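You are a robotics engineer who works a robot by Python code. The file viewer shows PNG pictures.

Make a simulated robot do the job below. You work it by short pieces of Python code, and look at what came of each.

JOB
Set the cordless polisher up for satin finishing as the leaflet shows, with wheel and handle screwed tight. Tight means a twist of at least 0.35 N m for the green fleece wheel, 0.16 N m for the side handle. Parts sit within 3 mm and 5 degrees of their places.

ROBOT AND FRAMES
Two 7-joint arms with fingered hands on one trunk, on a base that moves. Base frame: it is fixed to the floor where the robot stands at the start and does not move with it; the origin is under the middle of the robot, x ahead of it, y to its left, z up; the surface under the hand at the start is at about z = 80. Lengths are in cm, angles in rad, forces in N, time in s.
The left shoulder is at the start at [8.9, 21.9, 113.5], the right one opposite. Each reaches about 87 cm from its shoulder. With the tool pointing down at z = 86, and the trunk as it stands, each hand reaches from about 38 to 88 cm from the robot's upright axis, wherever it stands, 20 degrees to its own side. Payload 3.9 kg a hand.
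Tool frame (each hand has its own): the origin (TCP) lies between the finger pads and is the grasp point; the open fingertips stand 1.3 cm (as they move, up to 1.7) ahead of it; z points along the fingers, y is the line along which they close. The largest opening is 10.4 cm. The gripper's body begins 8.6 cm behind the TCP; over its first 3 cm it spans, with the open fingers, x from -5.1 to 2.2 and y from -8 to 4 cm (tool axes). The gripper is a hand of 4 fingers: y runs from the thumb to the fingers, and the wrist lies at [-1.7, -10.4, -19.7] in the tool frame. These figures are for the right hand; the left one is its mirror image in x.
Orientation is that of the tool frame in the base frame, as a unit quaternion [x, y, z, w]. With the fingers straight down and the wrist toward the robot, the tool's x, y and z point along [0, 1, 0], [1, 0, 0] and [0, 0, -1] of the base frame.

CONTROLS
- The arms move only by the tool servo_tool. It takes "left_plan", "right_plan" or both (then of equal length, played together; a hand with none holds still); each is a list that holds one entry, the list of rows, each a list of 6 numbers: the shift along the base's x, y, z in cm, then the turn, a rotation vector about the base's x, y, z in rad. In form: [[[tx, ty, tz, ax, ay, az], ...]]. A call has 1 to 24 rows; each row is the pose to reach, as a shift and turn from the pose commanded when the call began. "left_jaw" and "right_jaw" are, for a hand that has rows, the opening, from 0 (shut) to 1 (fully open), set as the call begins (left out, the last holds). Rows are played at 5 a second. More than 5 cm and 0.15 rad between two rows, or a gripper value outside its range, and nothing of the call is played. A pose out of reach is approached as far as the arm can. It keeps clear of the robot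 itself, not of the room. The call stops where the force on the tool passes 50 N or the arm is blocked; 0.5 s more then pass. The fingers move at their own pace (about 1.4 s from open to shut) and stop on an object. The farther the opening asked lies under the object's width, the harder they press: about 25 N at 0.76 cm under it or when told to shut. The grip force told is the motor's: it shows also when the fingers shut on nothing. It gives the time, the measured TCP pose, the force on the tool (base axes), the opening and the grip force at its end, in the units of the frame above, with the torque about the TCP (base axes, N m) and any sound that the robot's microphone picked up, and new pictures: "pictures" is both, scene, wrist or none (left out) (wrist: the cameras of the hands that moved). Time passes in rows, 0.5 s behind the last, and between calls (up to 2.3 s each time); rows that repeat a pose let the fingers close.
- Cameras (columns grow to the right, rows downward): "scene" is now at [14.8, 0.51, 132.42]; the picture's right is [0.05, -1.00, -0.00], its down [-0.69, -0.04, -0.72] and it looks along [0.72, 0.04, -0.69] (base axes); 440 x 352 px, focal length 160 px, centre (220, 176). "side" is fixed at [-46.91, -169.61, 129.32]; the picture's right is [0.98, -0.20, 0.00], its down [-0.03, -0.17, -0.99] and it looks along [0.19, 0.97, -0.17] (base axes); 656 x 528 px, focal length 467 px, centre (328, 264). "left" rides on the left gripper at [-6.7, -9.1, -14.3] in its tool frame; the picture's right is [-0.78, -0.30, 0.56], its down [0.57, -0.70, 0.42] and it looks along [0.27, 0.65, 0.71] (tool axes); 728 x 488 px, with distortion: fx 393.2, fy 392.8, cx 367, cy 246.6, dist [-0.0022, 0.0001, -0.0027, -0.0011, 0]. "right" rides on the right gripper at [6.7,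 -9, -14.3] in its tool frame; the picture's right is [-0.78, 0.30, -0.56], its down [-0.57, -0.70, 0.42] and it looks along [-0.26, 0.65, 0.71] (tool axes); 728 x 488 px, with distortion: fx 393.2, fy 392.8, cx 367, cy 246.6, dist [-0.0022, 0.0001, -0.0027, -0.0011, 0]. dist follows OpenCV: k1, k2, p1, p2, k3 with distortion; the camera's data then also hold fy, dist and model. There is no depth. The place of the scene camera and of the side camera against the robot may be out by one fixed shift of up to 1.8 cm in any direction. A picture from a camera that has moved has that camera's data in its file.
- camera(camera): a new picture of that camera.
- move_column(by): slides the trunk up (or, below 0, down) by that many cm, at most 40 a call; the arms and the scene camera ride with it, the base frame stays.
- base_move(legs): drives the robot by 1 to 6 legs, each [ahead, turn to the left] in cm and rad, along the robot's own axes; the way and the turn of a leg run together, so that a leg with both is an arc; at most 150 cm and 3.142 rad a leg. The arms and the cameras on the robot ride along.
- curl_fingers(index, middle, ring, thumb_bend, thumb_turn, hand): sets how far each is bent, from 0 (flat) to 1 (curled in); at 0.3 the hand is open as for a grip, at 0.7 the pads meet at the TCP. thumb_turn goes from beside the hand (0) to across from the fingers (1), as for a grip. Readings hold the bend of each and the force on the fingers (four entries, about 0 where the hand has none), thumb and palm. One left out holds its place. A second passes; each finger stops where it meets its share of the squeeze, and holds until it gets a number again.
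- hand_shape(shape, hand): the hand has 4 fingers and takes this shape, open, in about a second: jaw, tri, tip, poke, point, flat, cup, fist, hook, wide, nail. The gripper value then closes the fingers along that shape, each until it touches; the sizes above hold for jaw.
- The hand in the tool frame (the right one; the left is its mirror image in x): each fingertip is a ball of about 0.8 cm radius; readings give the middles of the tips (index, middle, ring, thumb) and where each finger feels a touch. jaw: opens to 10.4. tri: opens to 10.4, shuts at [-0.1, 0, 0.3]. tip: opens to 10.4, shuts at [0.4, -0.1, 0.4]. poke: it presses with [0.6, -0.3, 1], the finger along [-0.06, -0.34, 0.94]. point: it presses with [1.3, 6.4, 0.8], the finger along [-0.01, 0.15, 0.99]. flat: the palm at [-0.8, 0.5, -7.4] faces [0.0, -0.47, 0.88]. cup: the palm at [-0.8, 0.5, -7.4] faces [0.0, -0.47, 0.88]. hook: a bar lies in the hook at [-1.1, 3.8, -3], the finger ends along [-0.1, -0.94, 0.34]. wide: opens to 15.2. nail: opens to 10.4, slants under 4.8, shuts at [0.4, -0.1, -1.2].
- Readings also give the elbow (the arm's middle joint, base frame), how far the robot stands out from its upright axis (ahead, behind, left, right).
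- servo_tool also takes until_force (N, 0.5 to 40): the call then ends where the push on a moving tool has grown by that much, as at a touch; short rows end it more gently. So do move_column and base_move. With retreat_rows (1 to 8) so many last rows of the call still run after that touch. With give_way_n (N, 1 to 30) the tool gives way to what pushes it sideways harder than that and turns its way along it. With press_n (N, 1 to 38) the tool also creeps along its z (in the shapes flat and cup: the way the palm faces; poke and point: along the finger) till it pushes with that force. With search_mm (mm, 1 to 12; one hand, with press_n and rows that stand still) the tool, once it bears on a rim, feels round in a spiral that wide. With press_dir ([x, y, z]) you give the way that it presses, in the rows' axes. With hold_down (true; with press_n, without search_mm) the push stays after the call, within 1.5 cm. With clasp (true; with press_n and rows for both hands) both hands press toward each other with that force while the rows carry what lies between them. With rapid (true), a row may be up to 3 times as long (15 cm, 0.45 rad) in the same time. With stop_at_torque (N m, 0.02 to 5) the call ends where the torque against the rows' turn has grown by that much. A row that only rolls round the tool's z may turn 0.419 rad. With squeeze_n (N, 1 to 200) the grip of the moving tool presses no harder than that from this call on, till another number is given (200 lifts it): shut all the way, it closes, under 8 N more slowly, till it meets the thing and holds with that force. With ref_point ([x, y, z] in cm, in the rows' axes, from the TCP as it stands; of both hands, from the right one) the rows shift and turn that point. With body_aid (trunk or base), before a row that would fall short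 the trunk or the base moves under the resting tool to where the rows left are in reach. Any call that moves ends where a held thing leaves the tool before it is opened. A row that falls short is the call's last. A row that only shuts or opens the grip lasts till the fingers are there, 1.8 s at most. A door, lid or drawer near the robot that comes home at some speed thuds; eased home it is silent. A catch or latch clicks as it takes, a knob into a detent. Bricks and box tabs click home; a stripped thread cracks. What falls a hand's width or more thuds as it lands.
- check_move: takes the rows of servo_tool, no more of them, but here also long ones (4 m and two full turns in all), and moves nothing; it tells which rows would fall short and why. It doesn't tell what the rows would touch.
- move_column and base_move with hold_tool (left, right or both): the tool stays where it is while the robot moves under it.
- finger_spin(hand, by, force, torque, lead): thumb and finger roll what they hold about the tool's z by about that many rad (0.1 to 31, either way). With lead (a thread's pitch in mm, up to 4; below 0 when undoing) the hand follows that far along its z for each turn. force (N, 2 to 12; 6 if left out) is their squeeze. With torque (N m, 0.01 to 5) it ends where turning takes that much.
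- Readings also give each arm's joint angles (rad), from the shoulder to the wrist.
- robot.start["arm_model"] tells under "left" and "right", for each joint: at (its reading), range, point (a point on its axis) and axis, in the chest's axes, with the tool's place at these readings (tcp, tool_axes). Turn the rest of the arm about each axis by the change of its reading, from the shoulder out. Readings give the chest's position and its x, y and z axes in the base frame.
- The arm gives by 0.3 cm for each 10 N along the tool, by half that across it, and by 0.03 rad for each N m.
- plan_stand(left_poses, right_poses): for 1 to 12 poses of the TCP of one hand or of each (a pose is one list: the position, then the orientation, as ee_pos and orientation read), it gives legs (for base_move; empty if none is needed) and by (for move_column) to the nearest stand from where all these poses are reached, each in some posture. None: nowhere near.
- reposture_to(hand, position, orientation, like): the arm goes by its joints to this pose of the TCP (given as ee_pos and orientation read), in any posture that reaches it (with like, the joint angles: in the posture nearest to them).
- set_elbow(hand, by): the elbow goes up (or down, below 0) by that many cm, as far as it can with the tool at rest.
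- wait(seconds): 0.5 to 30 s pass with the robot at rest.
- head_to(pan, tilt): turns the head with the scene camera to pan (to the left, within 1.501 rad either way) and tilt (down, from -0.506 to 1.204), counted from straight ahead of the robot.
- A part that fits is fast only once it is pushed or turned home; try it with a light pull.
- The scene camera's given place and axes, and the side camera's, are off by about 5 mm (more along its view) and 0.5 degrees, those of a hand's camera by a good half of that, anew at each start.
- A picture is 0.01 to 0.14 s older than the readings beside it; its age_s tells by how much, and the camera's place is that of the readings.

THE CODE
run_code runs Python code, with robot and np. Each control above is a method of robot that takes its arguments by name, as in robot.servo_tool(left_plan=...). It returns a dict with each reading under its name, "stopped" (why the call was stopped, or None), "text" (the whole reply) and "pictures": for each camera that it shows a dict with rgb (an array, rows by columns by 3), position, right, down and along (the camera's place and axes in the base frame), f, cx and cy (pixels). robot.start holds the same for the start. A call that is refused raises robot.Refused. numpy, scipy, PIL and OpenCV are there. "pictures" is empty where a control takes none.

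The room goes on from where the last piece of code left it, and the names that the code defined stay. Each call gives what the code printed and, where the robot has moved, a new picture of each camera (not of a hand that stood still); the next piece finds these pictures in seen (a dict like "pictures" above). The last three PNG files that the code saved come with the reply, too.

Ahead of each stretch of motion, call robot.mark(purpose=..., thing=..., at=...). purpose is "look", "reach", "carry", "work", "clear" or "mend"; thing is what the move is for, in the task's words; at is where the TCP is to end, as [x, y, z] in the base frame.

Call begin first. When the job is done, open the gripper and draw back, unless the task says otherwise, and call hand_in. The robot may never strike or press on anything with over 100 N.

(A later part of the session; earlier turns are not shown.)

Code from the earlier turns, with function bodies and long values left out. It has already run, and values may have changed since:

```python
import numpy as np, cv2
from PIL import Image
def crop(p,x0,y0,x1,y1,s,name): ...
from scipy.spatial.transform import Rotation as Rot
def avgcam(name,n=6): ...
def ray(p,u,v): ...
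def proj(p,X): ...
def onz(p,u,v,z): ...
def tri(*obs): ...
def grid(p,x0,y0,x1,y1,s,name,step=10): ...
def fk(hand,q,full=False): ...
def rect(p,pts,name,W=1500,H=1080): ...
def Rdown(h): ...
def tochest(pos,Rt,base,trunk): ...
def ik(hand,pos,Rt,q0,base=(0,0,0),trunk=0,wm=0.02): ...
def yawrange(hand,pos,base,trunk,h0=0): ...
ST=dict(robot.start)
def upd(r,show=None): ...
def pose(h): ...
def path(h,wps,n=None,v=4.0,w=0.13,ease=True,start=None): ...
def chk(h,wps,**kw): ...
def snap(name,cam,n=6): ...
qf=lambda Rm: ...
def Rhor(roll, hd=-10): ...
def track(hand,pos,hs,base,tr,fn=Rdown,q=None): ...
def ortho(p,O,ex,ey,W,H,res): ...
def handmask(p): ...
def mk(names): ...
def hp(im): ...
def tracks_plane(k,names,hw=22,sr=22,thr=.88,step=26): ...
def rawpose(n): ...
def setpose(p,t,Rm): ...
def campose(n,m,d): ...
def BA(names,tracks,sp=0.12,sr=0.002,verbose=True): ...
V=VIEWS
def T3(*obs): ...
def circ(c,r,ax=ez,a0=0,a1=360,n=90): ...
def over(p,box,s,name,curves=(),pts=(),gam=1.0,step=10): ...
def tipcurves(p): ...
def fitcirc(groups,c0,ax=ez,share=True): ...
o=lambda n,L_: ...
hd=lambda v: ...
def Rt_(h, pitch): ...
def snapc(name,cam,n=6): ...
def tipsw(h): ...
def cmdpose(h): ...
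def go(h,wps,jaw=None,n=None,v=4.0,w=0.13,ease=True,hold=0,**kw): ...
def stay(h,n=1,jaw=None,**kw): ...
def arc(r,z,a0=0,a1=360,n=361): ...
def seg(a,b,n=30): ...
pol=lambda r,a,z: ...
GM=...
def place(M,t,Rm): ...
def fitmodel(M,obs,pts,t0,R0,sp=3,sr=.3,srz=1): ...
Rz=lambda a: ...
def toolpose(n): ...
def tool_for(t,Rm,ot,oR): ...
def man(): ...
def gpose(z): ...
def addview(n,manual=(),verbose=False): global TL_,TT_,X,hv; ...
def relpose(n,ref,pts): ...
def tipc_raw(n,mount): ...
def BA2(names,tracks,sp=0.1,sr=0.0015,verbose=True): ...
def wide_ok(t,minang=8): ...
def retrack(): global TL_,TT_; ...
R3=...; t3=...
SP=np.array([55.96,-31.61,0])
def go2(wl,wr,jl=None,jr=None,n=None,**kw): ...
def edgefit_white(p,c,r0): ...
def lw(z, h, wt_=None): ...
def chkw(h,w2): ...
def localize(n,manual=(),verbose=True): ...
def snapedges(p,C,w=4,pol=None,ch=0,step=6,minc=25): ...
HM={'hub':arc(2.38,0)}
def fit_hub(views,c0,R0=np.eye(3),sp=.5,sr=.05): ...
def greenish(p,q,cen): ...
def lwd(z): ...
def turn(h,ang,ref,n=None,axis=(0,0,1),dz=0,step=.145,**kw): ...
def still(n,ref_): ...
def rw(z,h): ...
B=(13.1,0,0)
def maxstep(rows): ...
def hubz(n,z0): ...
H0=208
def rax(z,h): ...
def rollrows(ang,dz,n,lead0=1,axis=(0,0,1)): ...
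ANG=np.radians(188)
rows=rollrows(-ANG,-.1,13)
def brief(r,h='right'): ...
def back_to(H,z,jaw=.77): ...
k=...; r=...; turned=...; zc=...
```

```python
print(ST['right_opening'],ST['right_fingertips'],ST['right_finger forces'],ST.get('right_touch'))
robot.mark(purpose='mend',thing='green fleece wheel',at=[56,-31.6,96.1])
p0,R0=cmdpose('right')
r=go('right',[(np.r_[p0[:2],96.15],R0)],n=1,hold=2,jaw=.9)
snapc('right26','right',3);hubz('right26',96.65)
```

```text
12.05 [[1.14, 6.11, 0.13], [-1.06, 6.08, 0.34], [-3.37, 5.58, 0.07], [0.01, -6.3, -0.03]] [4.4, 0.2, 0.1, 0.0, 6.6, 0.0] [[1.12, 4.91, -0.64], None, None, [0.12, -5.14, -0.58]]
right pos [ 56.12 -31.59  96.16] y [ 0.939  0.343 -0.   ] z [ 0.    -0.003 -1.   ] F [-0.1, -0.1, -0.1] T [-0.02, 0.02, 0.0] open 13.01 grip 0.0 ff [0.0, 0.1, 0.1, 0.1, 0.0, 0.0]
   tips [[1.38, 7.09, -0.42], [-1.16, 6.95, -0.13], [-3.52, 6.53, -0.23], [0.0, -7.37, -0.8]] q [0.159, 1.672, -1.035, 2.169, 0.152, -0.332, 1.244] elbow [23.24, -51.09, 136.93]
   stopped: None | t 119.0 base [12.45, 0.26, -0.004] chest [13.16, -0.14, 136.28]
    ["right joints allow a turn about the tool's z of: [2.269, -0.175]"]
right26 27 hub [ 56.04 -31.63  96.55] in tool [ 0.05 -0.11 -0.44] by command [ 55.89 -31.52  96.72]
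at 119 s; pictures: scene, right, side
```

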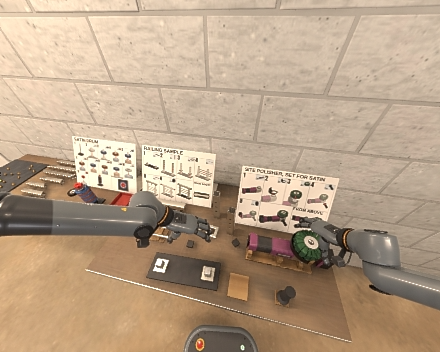

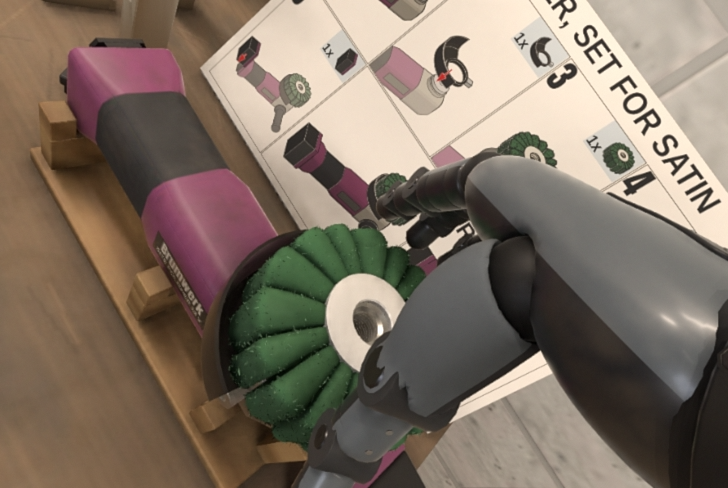

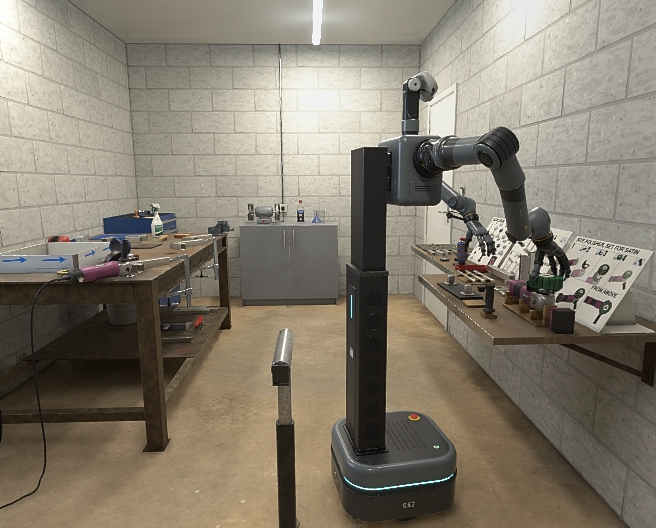

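```python
robot.mark(purpose='work',thing='green fleece wheel',at=[56,-31.6,95.4])
zc=96.1;k=26;turned=300
def strokes(n):
    global zc,k,turned
    for i in range(n):
        r=back_to(H0,zc,jaw=.9)
        if r['right_grasp_force']>1 or max(r['right_finger forces'])>1 or r['stopped']:print('not released');return False
        k+=1;snapc('right%d'%k,'right',3);hubz('right%d'%k,zc+.5)
        r=brief(robot.servo_tool(right_plan=[rollrows(-ANG,-.1,12)],right_jaw=.6,squeeze_n=9,stop_at_torque=.25));print('    ',r['right_opening'],r['right_finger forces'])
        if r['stopped']:return True
        zc-=.104;turned+=188
print(strokes(2),turned,zc)
ims=[over(V['right%d'%j],(200,200,460,470),2.8,'a.png',[],gam=.8,step=50) for j in(k-1,k)]
Image.fromarray(np.hstack(ims)).save('a.png')
```

```text
t 122.8 [ 56.11 -31.71  95.95] hd -152 F [1.1, -1.6, 0.2] T [-0.02, -0.04, -0.02] grip 0.0 []
right27 27 hub [ 56.   -31.53  96.68] in tool [-0.07 -0.06 -0.6 ] by command [ 56.03 -31.53  96.57]
t 128.3 [ 56.08 -31.47  95.97] hd 20 F [2.3, 2.0, 0.6] T [-0.03, 0.09, 0.09] grip 9.0 []
     10.07 [8.3, 6.9, 0.8, 0.0, 12.7, 0.0]
t 133.5 [ 56.01 -31.67  95.89] hd -152 F [-0.2, -0.2, 0.0] T [-0.04, 0.0, -0.05] grip 0.1 []
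right28 27 hub [ 56.1  -31.67  96.45] in tool [ 0.1  -0.05 -0.67] by command [ 56.05 -31.72  96.66]
t 139.0 [ 56.12 -31.53  95.92] hd 20 F [0.7, -1.4, 2.8] T [0.16, -0.21, 0.04] grip 8.7 []
     10.42 [9.0, 3.3, 0.0, 0.0, 9.3, 0.0]
None 676 95.892
at 139 s; pictures: scene, right, side, a.png
```

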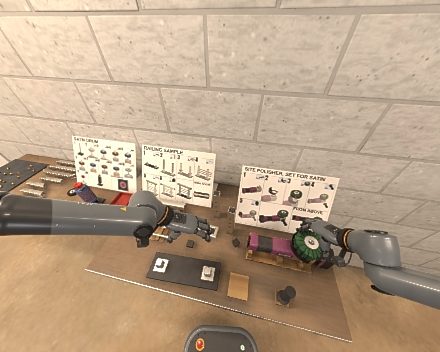

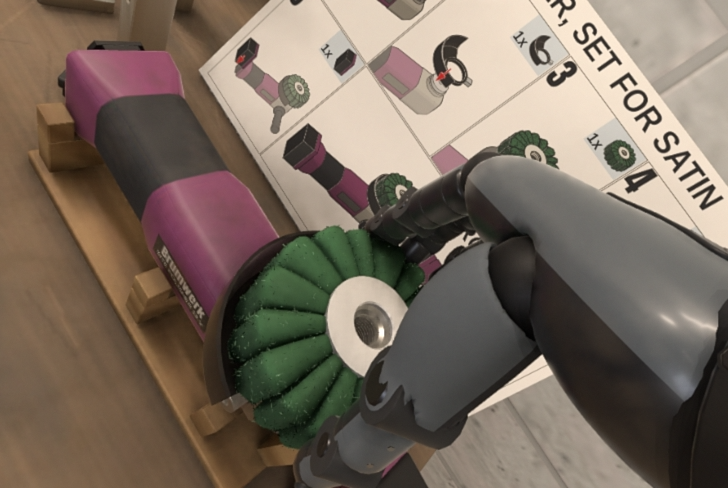

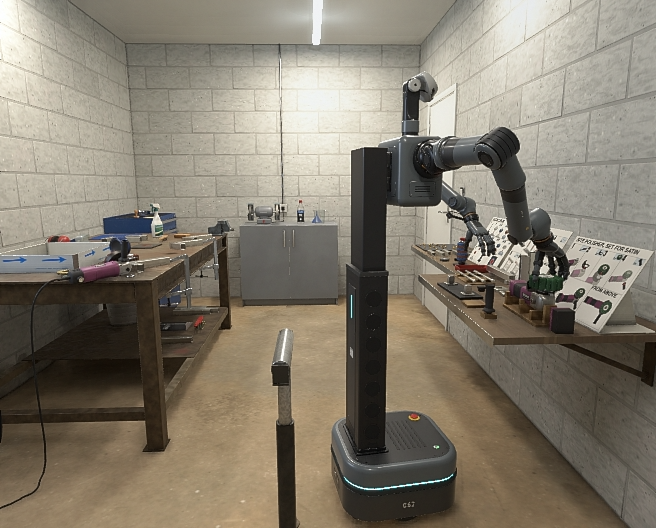

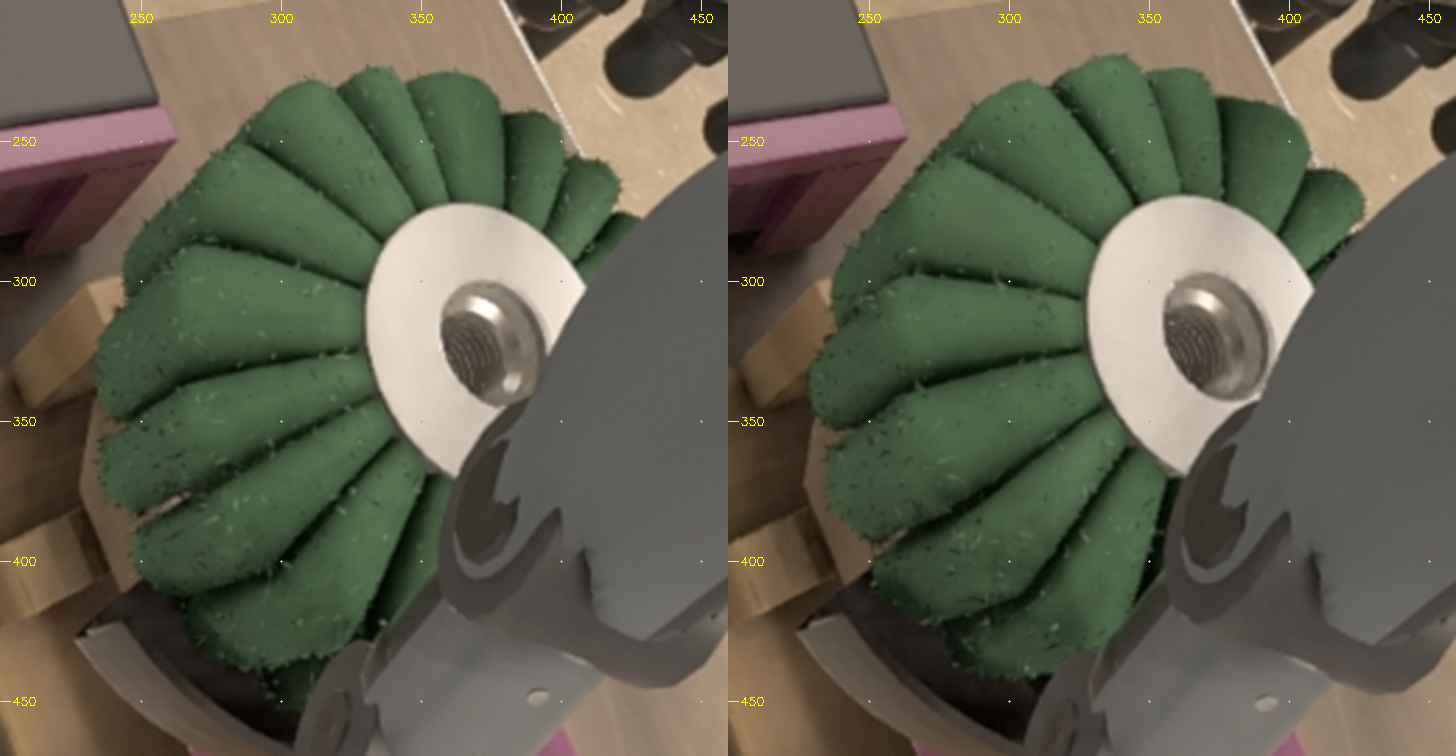

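```python
import io,contextlib
def quiet(f,*a,**k):
    with contextlib.redirect_stdout(io.StringIO()):return f(*a,**k)
snapc('right29','right');k=29
for n in('right21','right26','right29'):
    quiet(localize,n);hubz(n,96.5)
```

```text
right21 26 hub [ 56.02 -31.59  96.6 ] in tool [ 0.05  0.12 -0.5 ] by command [ 56.05 -31.57  96.39]
right26 27 hub [ 55.99 -31.6   96.61] in tool [ 0.05 -0.11 -0.44] by command [ 55.83 -31.65  96.32]
right29 26 hub [ 56.02 -31.72  96.39] in tool [-0.04 -0.2  -0.45] by command [ 55.77 -31.76  96.33]
at 139 s; pictures: scene, side
```

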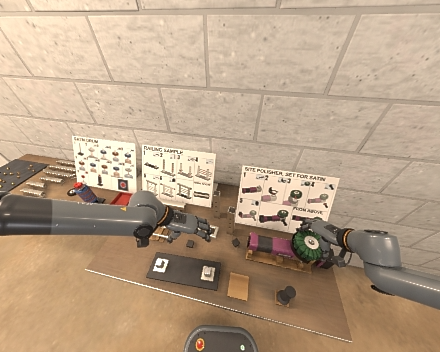

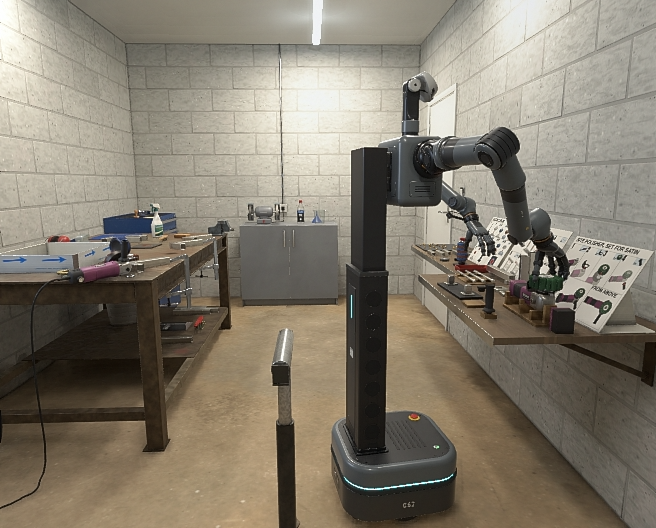

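```python
def strokes(n,sq=5,nr=15):
    global zc,k,turned
    for i in range(n):
        r=back_to(H0,zc,jaw=.9)
        if r['right_grasp_force']>1 or max(r['right_finger forces'])>1 or r['stopped']:print('not released');return False
        r=brief(robot.servo_tool(right_plan=[rollrows(-ANG,-.1,nr)],right_jaw=.6,squeeze_n=sq,stop_at_torque=.22));print('    ',r['right_opening'],r['right_finger forces'])
        k+=1;snapc('right%d'%k,'right',4);quiet(localize,'right%d'%k);hubz('right%d'%k,zc+.4)
        if r['stopped']:return True
        zc-=.104;turned+=188
print(strokes(3),turned,zc)
```

```text
t 144.3 [ 56.07 -31.57  96.07] hd -152 F [0.5, -0.4, 0.0] T [0.0, 0.0, 0.03] grip 0.1 []
t 149.6 [ 55.93 -31.63  95.94] hd 20 F [-0.9, -2.6, 1.9] T [-0.06, 0.09, 0.07] grip 5.1 []
     10.07 [1.9, 3.2, 0.0, 0.1, 6.6, 0.1]
right30 27 hub [ 55.8  -31.65  96.3 ] in tool [ 0.07 -0.19 -0.4 ] by command [ 55.86 -31.56  96.23]
t 154.6 [ 56.12 -31.69  95.64] hd -152 F [0.3, -0.1, -0.2] T [-0.01, 0.01, 0.01] grip 0.0 []
t 159.9 [ 56.04 -31.35  95.85] hd 20 F [0.5, 2.1, 2.1] T [0.13, -0.22, 0.1] grip 4.9 []
     10.7 [8.3, 0.0, 0.0, 0.1, 6.4, 0.0]
right31 27 hub [ 56.02 -31.64  96.2 ] in tool [-0.17 -0.14 -0.45] by command [ 55.9  -31.85  96.04]
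t 165.0 [ 56.   -31.59  95.71] hd -152 F [0.4, 0.5, -0.4] T [-0.01, -0.03, 0.0] grip 0.0 []
t 167.6 [ 55.84 -31.59  95.85] hd 174 F [-1.9, -0.5, 2.5] T [-0.01, 0.0, -0.23] grip 4.8 ['stopped in row 6 (right hand): the torque grew by the amount asked; the commanded pose is now the measured one']
     9.43 [4.2, 1.5, 0.1, 0.0, 4.2, 0.0]
right32 27 hub [ 56.08 -31.69  96.18] in tool [ 0.1  -0.15 -0.33] by command [ 56.04 -31.72  96.15]
True 1052 95.684
at 168 s; pictures: scene, right, side
```

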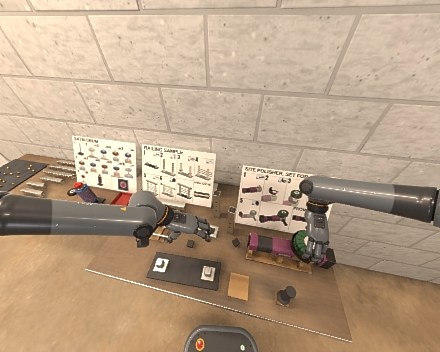

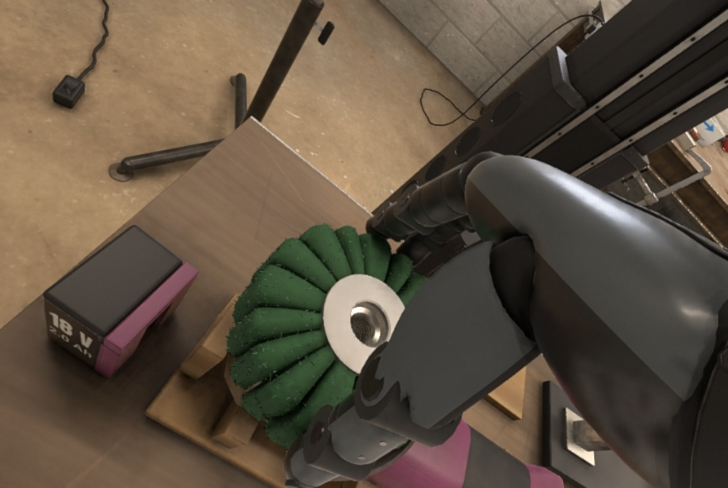

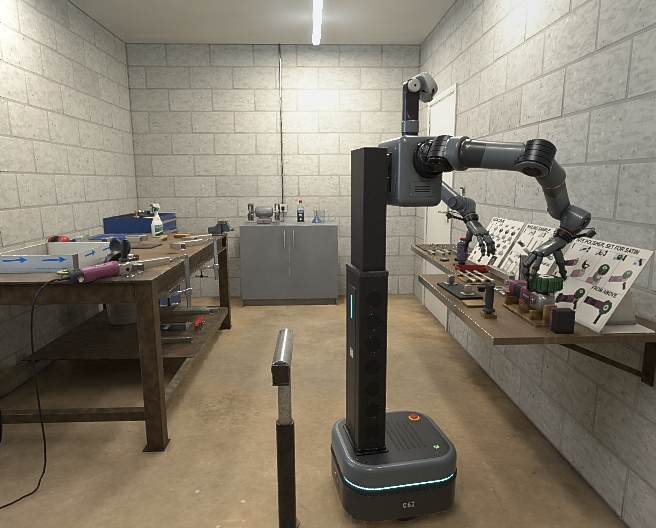

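```python
r=brief(robot.servo_tool(right_plan=[[[0,0,0,0,0,-.008]]*5],right_jaw=.55,squeeze_n=20));print(r['right_finger forces'],r.get('right_touch'))
T0=r['right_wrist_torque'][2];h0=hd(pose('right')[1][:,1])
rows=[[0,0,0,0,0,-.02*(i+1)] for i in range(24)]
r=brief(robot.servo_tool(right_plan=[rows],stop_at_torque=float(.45-T0)));print(r['right_finger forces'],hd(pose('right')[1][:,1])-h0)
k+=1;snapc('right%d'%k,'right',4)
ims=[over(V['right%d'%j],(200,200,460,470),2.8,'a.png',[],gam=.8,step=50) for j in(k-1,k)]
Image.fromarray(np.hstack(ims)).save('a.png')
```

```text
t 168.7 [ 56.   -31.57  95.94] hd 173 F [-0.6, -0.6, 4.9] T [-0.04, -0.09, -0.31] grip 19.8 []
[12.3, 6.6, 0.0, 0.1, 18.1, 0.0] [[1.2, 5.13, -0.02], [-1.06, 5.11, 0.37], None, [0.1, -5.38, -0.12]]
t 175.7 [ 55.9  -31.55  95.93] hd 154 F [-2.2, 0.8, 1.9] T [0.0, -0.04, 0.53] grip 20.1 ['stopped in row 21 (right hand): the torque grew by the amount asked; the commanded pose is now the measured one']
[12.5, 5.8, 0.1, 0.1, 15.2, 0.1] -19.25187597564539
at 176 s; pictures: scene, right, side, a.png
```

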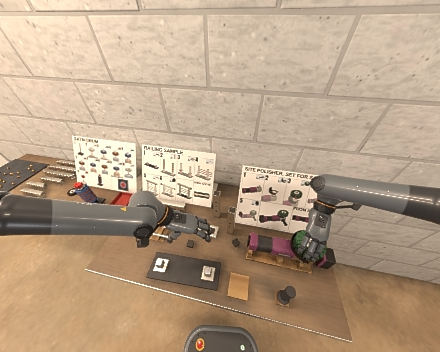

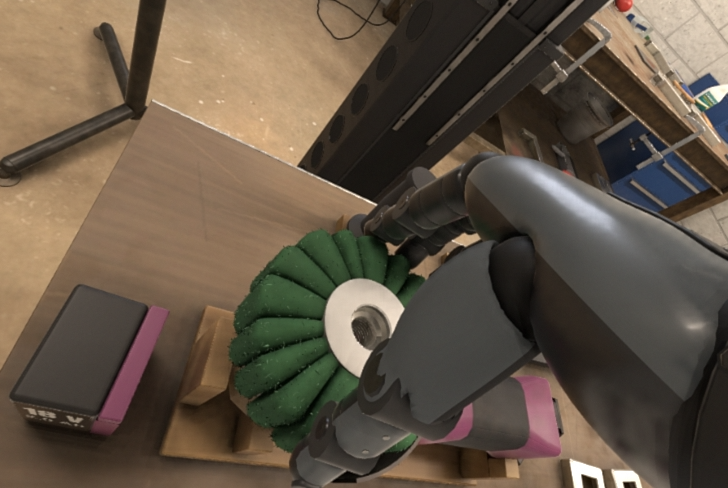

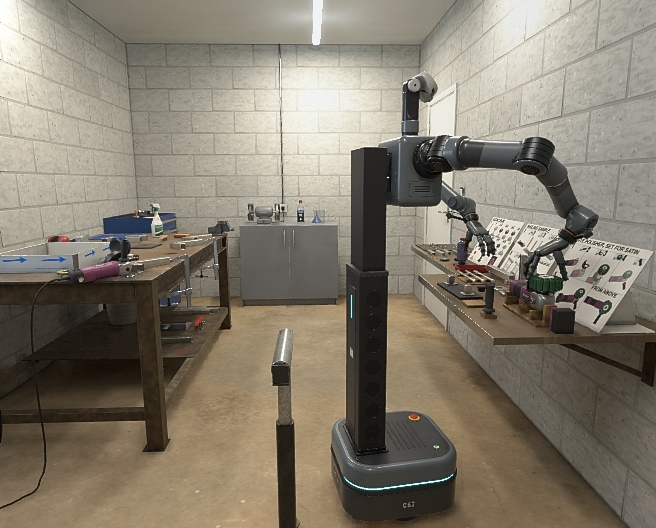

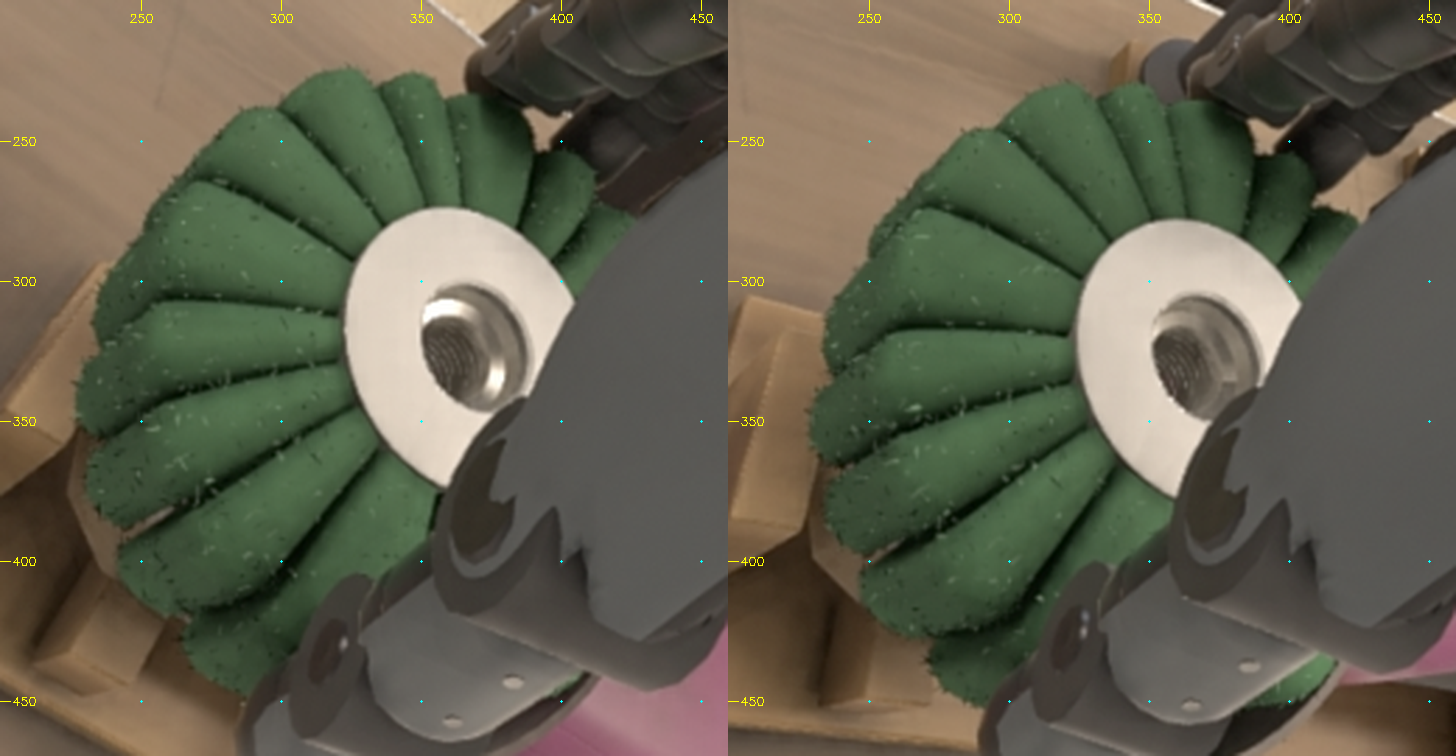

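```python
print(T3(('right15',152,61.5),('right11',33,174.5),('right8',575,141)))
over(V['right15'],(95,30,195,180),7,'a.png',[],gam=.6,step=10);
i1=over(V['right8'],(500,100,620,200),6,'b.png',[],gam=.6,step=10);i2=over(V['left11'],(430,0,550,100),6,'b.png',[],gam=.6,step=10)
i3=over(V['right5'],(330,25,390,75),12,'b.png',[],gam=.9,step=10);i4=over(V['left8'],(450,410,510,460),12,'b.png',[],gam=.8,step=10)
Image.fromarray(np.vstack([np.hstack([i1,i2]),np.hstack([i3,i4])])).save('b.png')
i1=over(V['right8'],(400,0,460,50),12,'c.png',[],gam=.9,step=10);i2=over(V['right15'],(250,160,310,210),12,'c.png',[],gam=.8,step=10)
i3=over(V['right10'],(410,145,470,195),12,'c.png',[],gam=.9,step=10);i4=over(V['right11'],(155,405,215,455),12,'c.png',[],gam=.9,step=10)
Image.fromarray(np.vstack([np.hstack([i1,i2]),np.hstack([i3,i4])])).save('c.png')
```

```text
(array([ 41.29, -21.68,  91.64]), [0.12, 0.09, 0.07])
at 176 s; pictures: a.png, b.png, c.png
```

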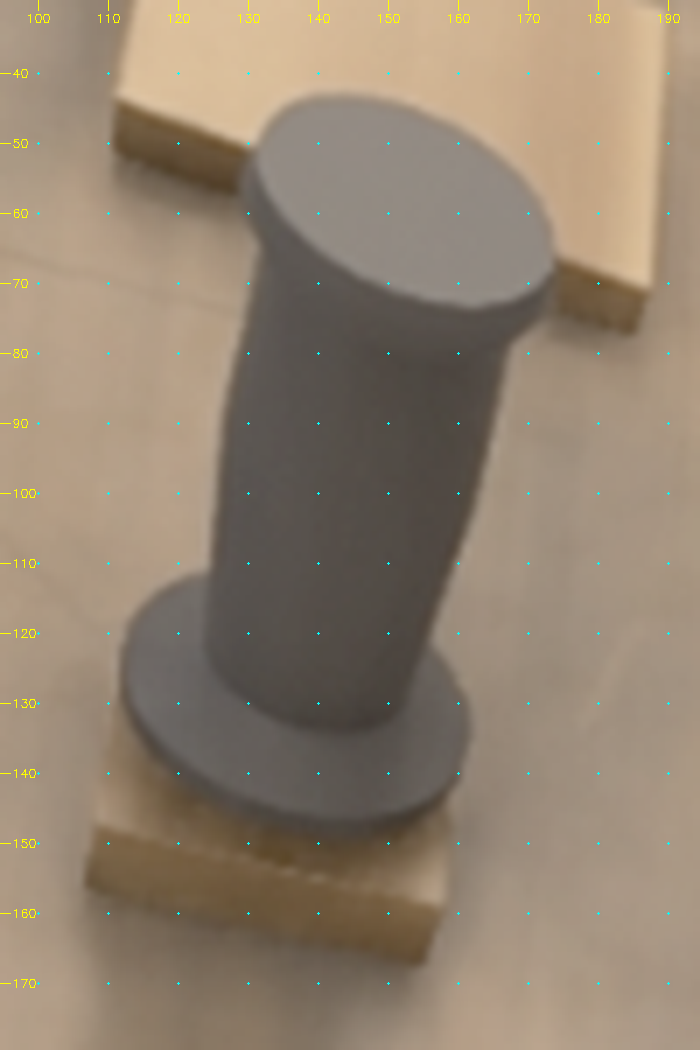

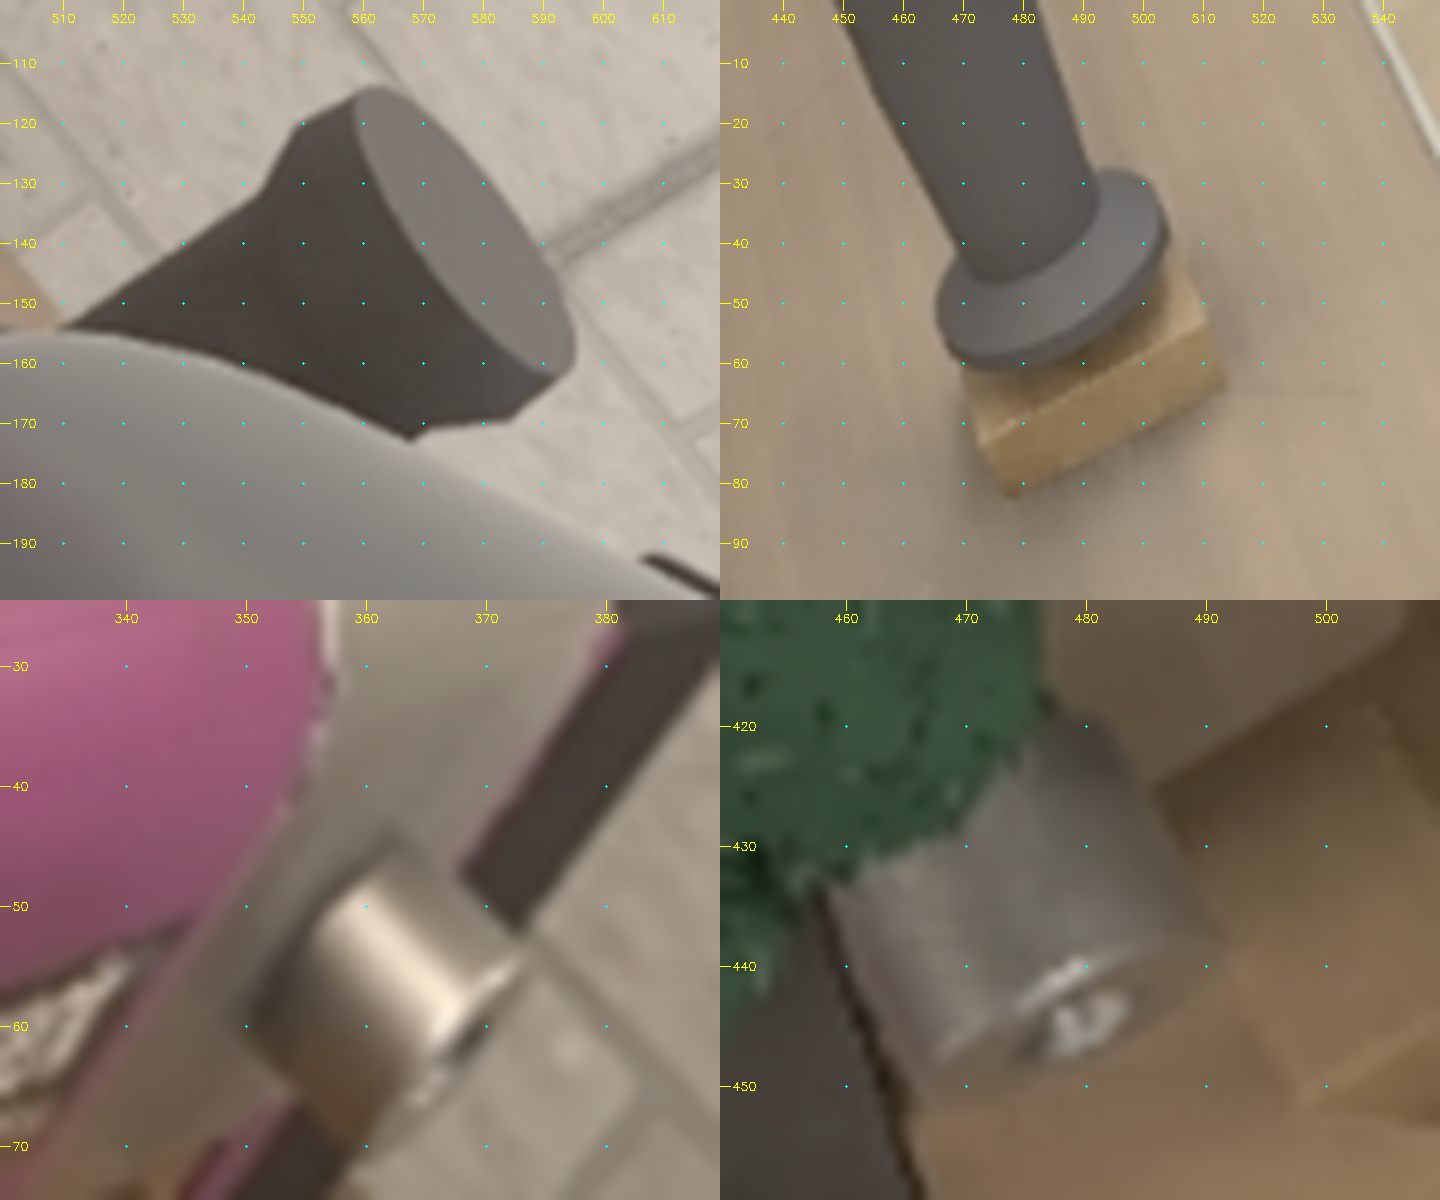

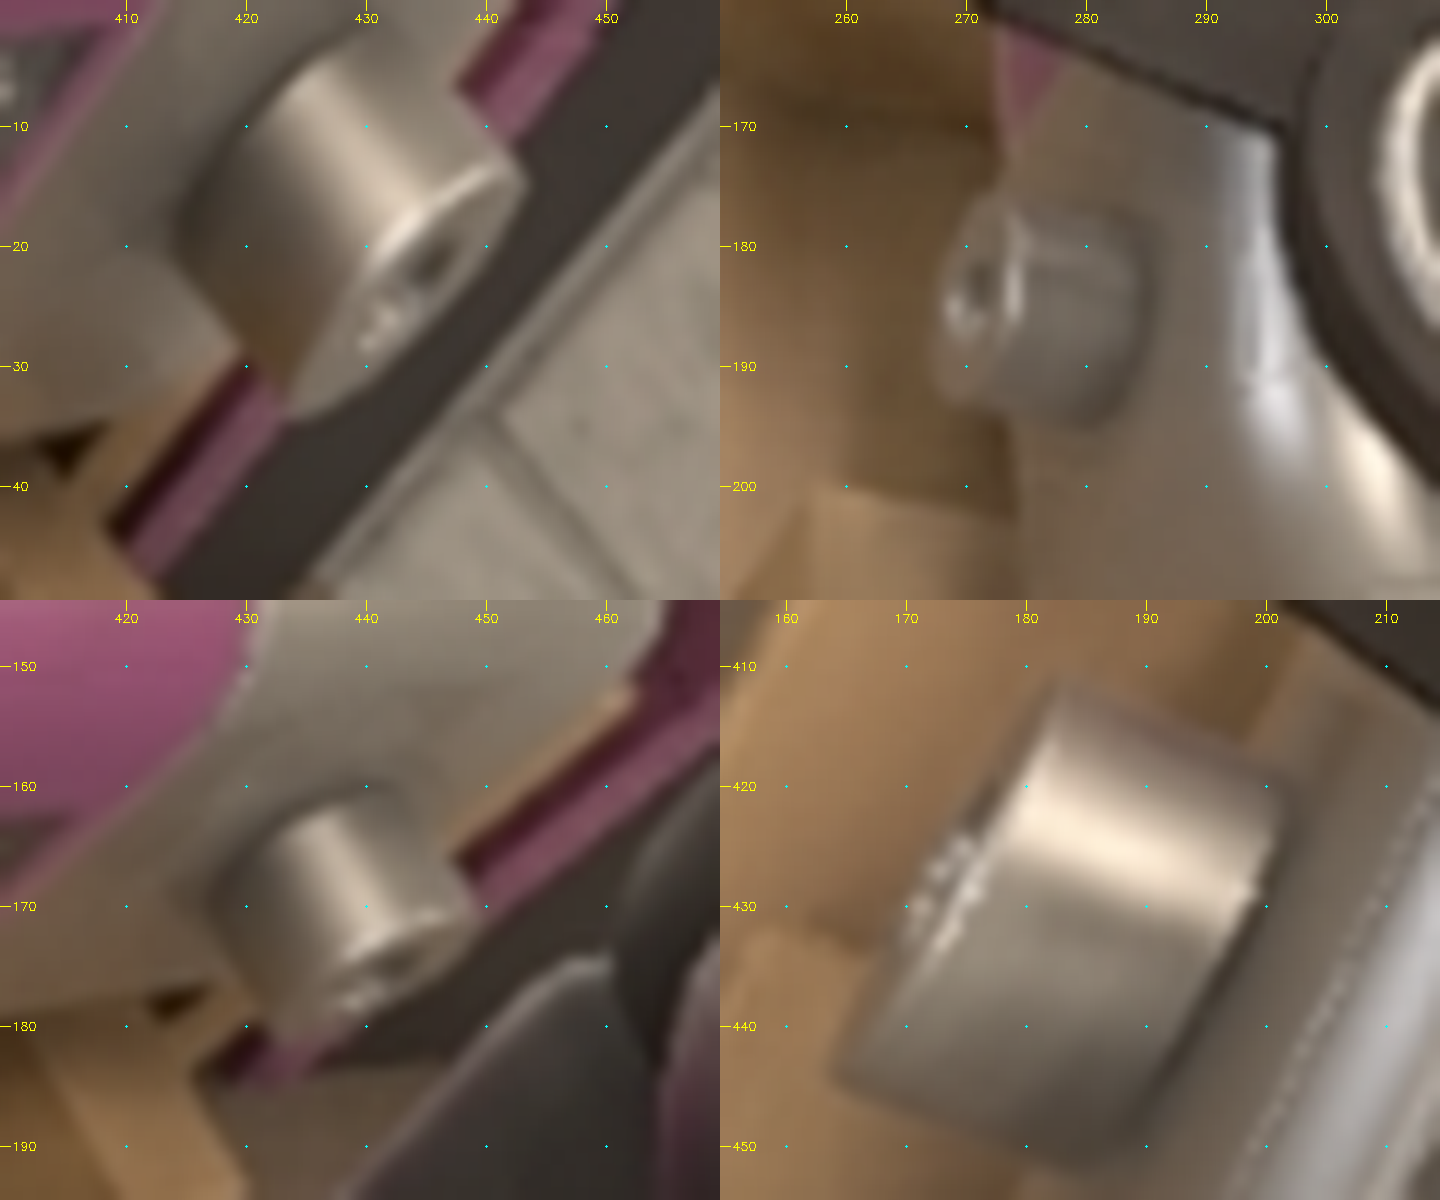

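```python
Hq=fitcirc([('cap',1.65,92,o('right15',[(131.3,52),(145,42.7),(160,47.5),(173.7,64),(162,73.3),(145,68.5),(135,61)])+o('right11',[(25,145.7),(50,149),(70,165),(75,179),(65,194.5),(35,203),(10,198)])+o('right8',[(562,113.7),(558.5,120),(570,143),(585,160),(595.3,157),(588,139),(575,122)])),
 ('fl',2.2,83,o('right15',[(112,124),(120,139.5),(142,146.7),(158,141),(162,132),(118,114)])+o('right11',[(84.5,256),(78,240),(75,276),(40,287.5),(10,280)])+o('left11',[(465.5,50),(472,58.5),(485,56),(500,44),(503,35),(496,27.5)])),
 ('neck',1.35,83.4,o('right15',[(124,122),(130,130),(143,134),(152,131)])+o('right11',[(18,259),(40,269.3),(60,264)])+o('left11',[(470,44),(476,46.5),(486,42),(492,35)]))],(41.3,-21.7,0))
Bo=T3(('right8',433.3,24),('right15',271.3,184),('right10',440.7,176.3),('left8',479,445),('right11',172.5,428),('right5',367,62.5),('right4',405.3,160.7),('right0',199,412.3));print('boss',Bo)
print('block',T3(('right15',158,159),('right11',53.5,307)),T3(('right15',108,147),),) if False else None
print('block top',T3(('right15',158,159),('right11',53.5,307)),T3(('left11',472.5,73.5),('right11',99,256)))
hc=Hq['cap'][0]
r=brief(robot.servo_tool(right_plan=[[[0.]*6]],right_jaw=.9))
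robot.mark(purpose='reach',thing='side handle',at=[float(hc[0]),float(hc[1]),88.5])
p0,R0=cmdpose('right')
r=go('right',[(p0+[0,0,3],R0),((50,-28,100.5),Rdown(130)),((hc[0],hc[1],97),Rdown(95))])
upd(robot.hand_shape(shape='tri',hand='right'),'right')
k+=1;pr=snapc('right%d'%k,'right');print(k)
over(pr,(0,0,728,488),2,'a.png',[circ(*Hq[j]) for j in Hq]+tipcurves(pr),gam=.7,step=50);
```

```text
cap [ 41.35 -21.68  91.88] 1.6
fl [ 41.35 -21.68  82.73] 2.18
neck [ 41.35 -21.68  83.56] 1.28
rms 0.39
boss (array([ 51.93, -30.18,  87.44]), [0.04, 0.06, 0.05, 0.03, 0.04, 0.03, 0.09, 0.04])
block top (array([ 43.17, -24.17,  81.43]), [0.0, 0.0]) (array([ 43.84, -19.87,  81.5 ]), [0.01, 0.01])
t 177.0 [ 55.89 -31.62  95.94] hd 153 F [-0.3, -0.4, -0.3] T [0.01, 0.0, -0.04] grip 0.0 []
right pos [ 41.52 -21.77  97.08] y [-0.088  0.996 -0.002] z [-0.008 -0.002 -1.   ] F [0.3, 0.9, -0.5] T [-0.01, 0.01, -0.01] open 13.65 grip 0.1 ff [0.0, 0.0, 0.1, 0.0, 0.1, 0.0]
   tips [[1.36, 7.52, -0.75], [-1.1, 7.63, -0.58], [-3.61, 7.57, -0.98], [0.01, -7.81, -0.83]] q [0.853, 1.747, -1.59, 2.487, 1.787, -0.504, -1.138] elbow [26.57, -50.39, 140.99]
   stopped: None | t 179.5 base [12.45, 0.26, -0.004] chest [13.14, -0.03, 136.17]
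    ["right joints allow a turn about the tool's z of: [0.0, -2.793]"]
right pos [ 41.55 -21.78  97.08] y [-0.09   0.996 -0.002] z [-0.002 -0.002 -1.   ] F [0.1, 0.0, 0.5] T [0.01, -0.02, -0.03] open 9.51 grip 0.1 ff [0.0, 0.0, 0.1, 0.0, 0.1, 0.1]
   tips [[1.31, 5.82, 0.16], [-1.08, 5.94, 0.41], [-3.02, -0.63, -5.09], [-0.07, -6.02, 0.11]] q [0.852, 1.747, -1.59, 2.487, 1.792, -0.504, -1.145] elbow [26.57, -50.39, 140.99]
   stopped: None | t 180.4 base [12.45, 0.26, -0.004] chest [13.34, -0.07, 136.09]
34
at 181 s; pictures: scene, right, side, a.png
```

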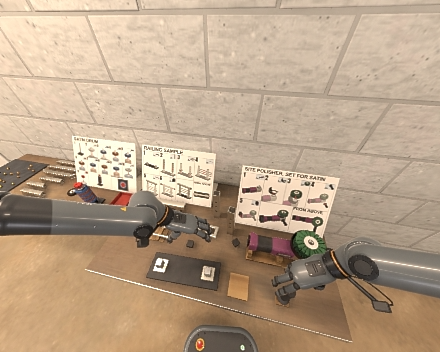

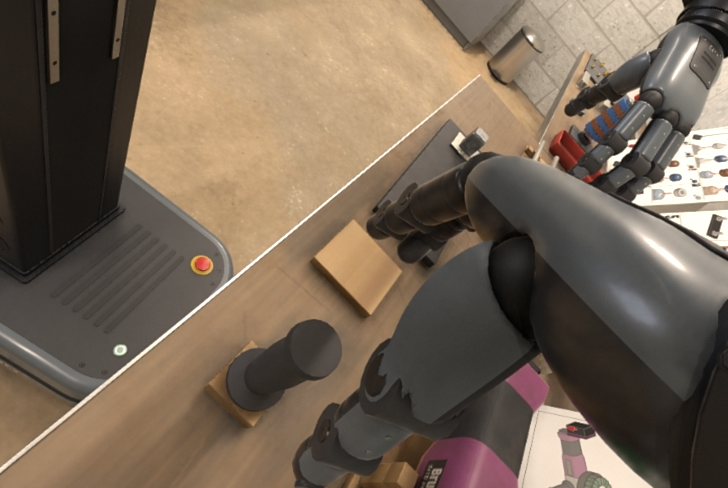

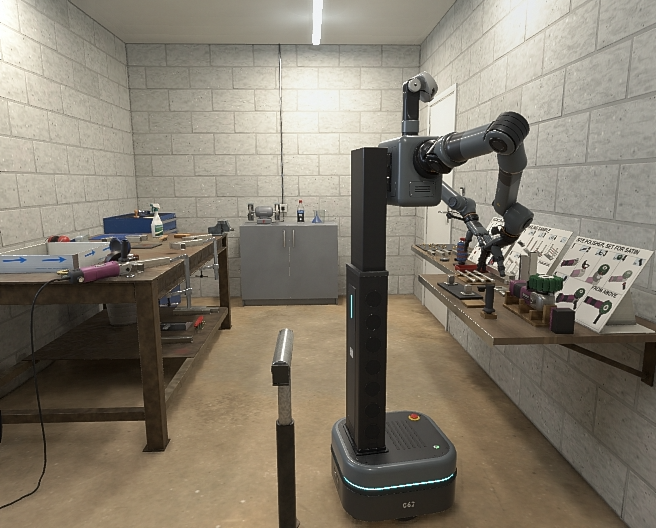

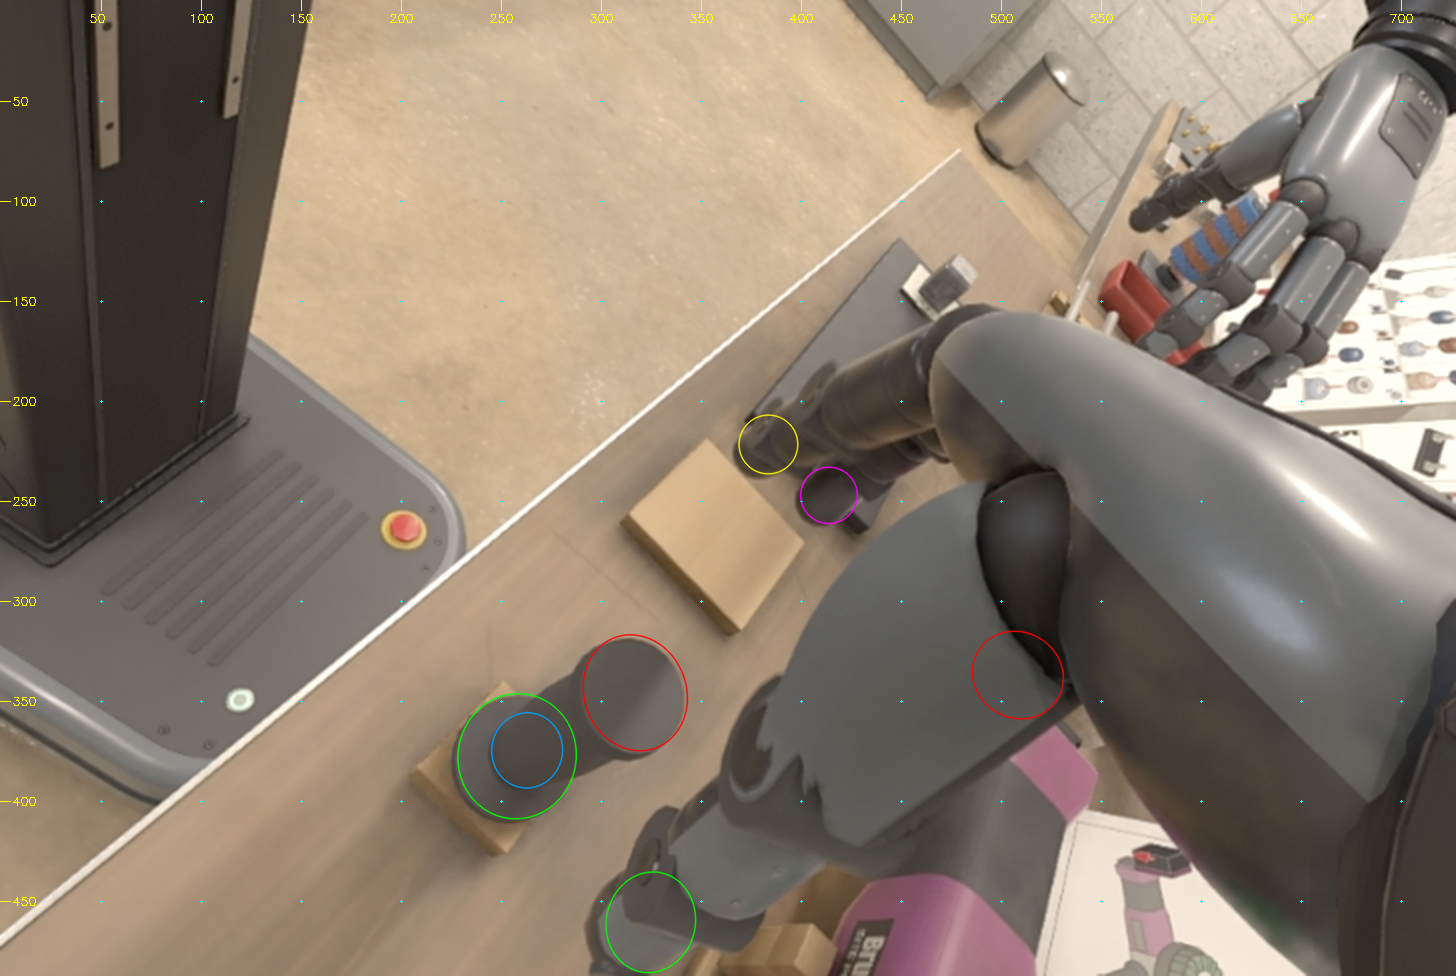

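```python
BOSS=Bo[0].copy();N=np.array([np.cos(np.radians(-9)),np.sin(np.radians(-9)),0])
def hp_(d,phi,dz=0):return BOSS-N*d+[0,0,dz],Rhor(phi,-9)
pick=(np.array([hc[0],hc[1],88.9]),Rdown(95))
for ph0 in(60,30,0):
    Rh=Rhor(ph0,-9);Rmid=Rot.from_rotvec(.5*Rot.from_matrix(Rh@pick[1].T).as_rotvec()).as_matrix()@pick[1]
    w2=[pick,(pick[0]+[0,0,3.5],pick[1]),((41,-25,93),Rmid),hp_(12,ph0,2),hp_(10.5,ph0),hp_(8,ph0)]+[hp_(8,p_) for p_ in range(ph0+15,121,15)]
    print(ph0,list(range(ph0+15,121,15)));chkw('right',w2)
Rh=Rhor(0,-9);Rmid=Rot.from_rotvec(.5*Rot.from_matrix(Rh@pick[1].T).as_rotvec()).as_matrix()@pick[1]
chkw('right',[pick,(pick[0]+[0,0,3.5],pick[1]),((41,-25,93),Rmid),hp_(12,0,2),hp_(8,0)]+[hp_(8,p_) for p_ in range(-15,-121,-15)])
q=ST['right_joint angles']
for w in[pick,((41,-25,93),Rmid),hp_(12,60,2)]+[hp_(8,p_) for p_ in(90,60,30,0,-30,-60,-90)]:
    for i in range(2):q,e,m,W=ik('right',*w,q,B,24)
    print(q.round(2),round(e,2),round(m,2),'elbow',W[3].round(),'wrist',W[5].round())
```

```text
60 [75, 90, 105, 120]
[95, 95, 95, 81, 81, 81, 81, 81, 81, 81] every row is in reach
30 [45, 60, 75, 90, 105, 120]
[95, 95, 104, 81, 81, 81, 81, 81, 81, 81, 81, 81] every row is in reach
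0 [15, 30, 45, 60, 75, 90, 105, 120]
[95, 95, 117, 0, 0, 0, 81, 81, 81, 81, 81, 81, 81, 81] every row is in reach
[95, 95, 117, 0, 0, -99, -99, -99, -99, -99, -99, -99, -99] right hand would fall short: row 12, 13 (row 12: the arm would meet the robot's body; short by 0.0 cm and 0.628 rad; another posture of the arm reaches the last pose; with body_aid the robot looks for a place from which the rows are in reach)
[ 0.27  1.49 -1.14  2.27  1.56 -0.56 -1.13] 0.0 0.24 elbow [ 25. -51. 132.] wrist [ 44. -32. 109.]
[-0.27  1.38 -0.99  2.51  0.04 -0.99 -0.91] 0.47 0.0 elbow [ 17. -50. 128.] wrist [ 33. -23. 114.]
[-0.14  1.32 -1.37  1.73 -1.91 -1.03  0.76] 0.0 0.78 elbow [ 18. -50. 126.] wrist [ 19. -33.  96.]
[ 0.02  1.14 -1.44  1.4  -2.07 -1.32  1.41] 0.0 0.68 elbow [ 21. -47. 121.] wrist [ 23. -36.  89.]
[-0.02  1.26 -1.41  1.64 -1.88 -0.99  0.81] 0.0 0.88 elbow [ 20. -49. 125.] wrist [ 23. -34.  94.]
[-0.14  1.26 -1.31  1.8  -1.47 -0.85 -0.02] 0.0 0.71 elbow [ 18. -49. 125.] wrist [ 24. -30.  97.]
[-0.19  1.14 -1.3   1.87 -1.06 -1.05 -0.86] 0.0 0.65 elbow [ 16. -47. 122.] wrist [ 25. -24.  98.]
[-0.27  0.92 -1.21  1.77 -0.99 -1.33 -1.46] 0.0 0.68 elbow [ 14. -43. 117.] wrist [ 26. -19.  96.]
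[-0.4   0.63 -0.97  1.53 -1.25 -1.45 -1.93] 0.0 0.55 elbow [ 10. -37. 113.] wrist [ 26. -16.  91.]
[-0.46  0.38 -0.73  1.25 -1.65 -1.52 -2.23] 0.0 0.49 elbow [  8. -31. 111.] wrist [ 26. -16.  86.]
at 183 s; pictures: scene, side
```

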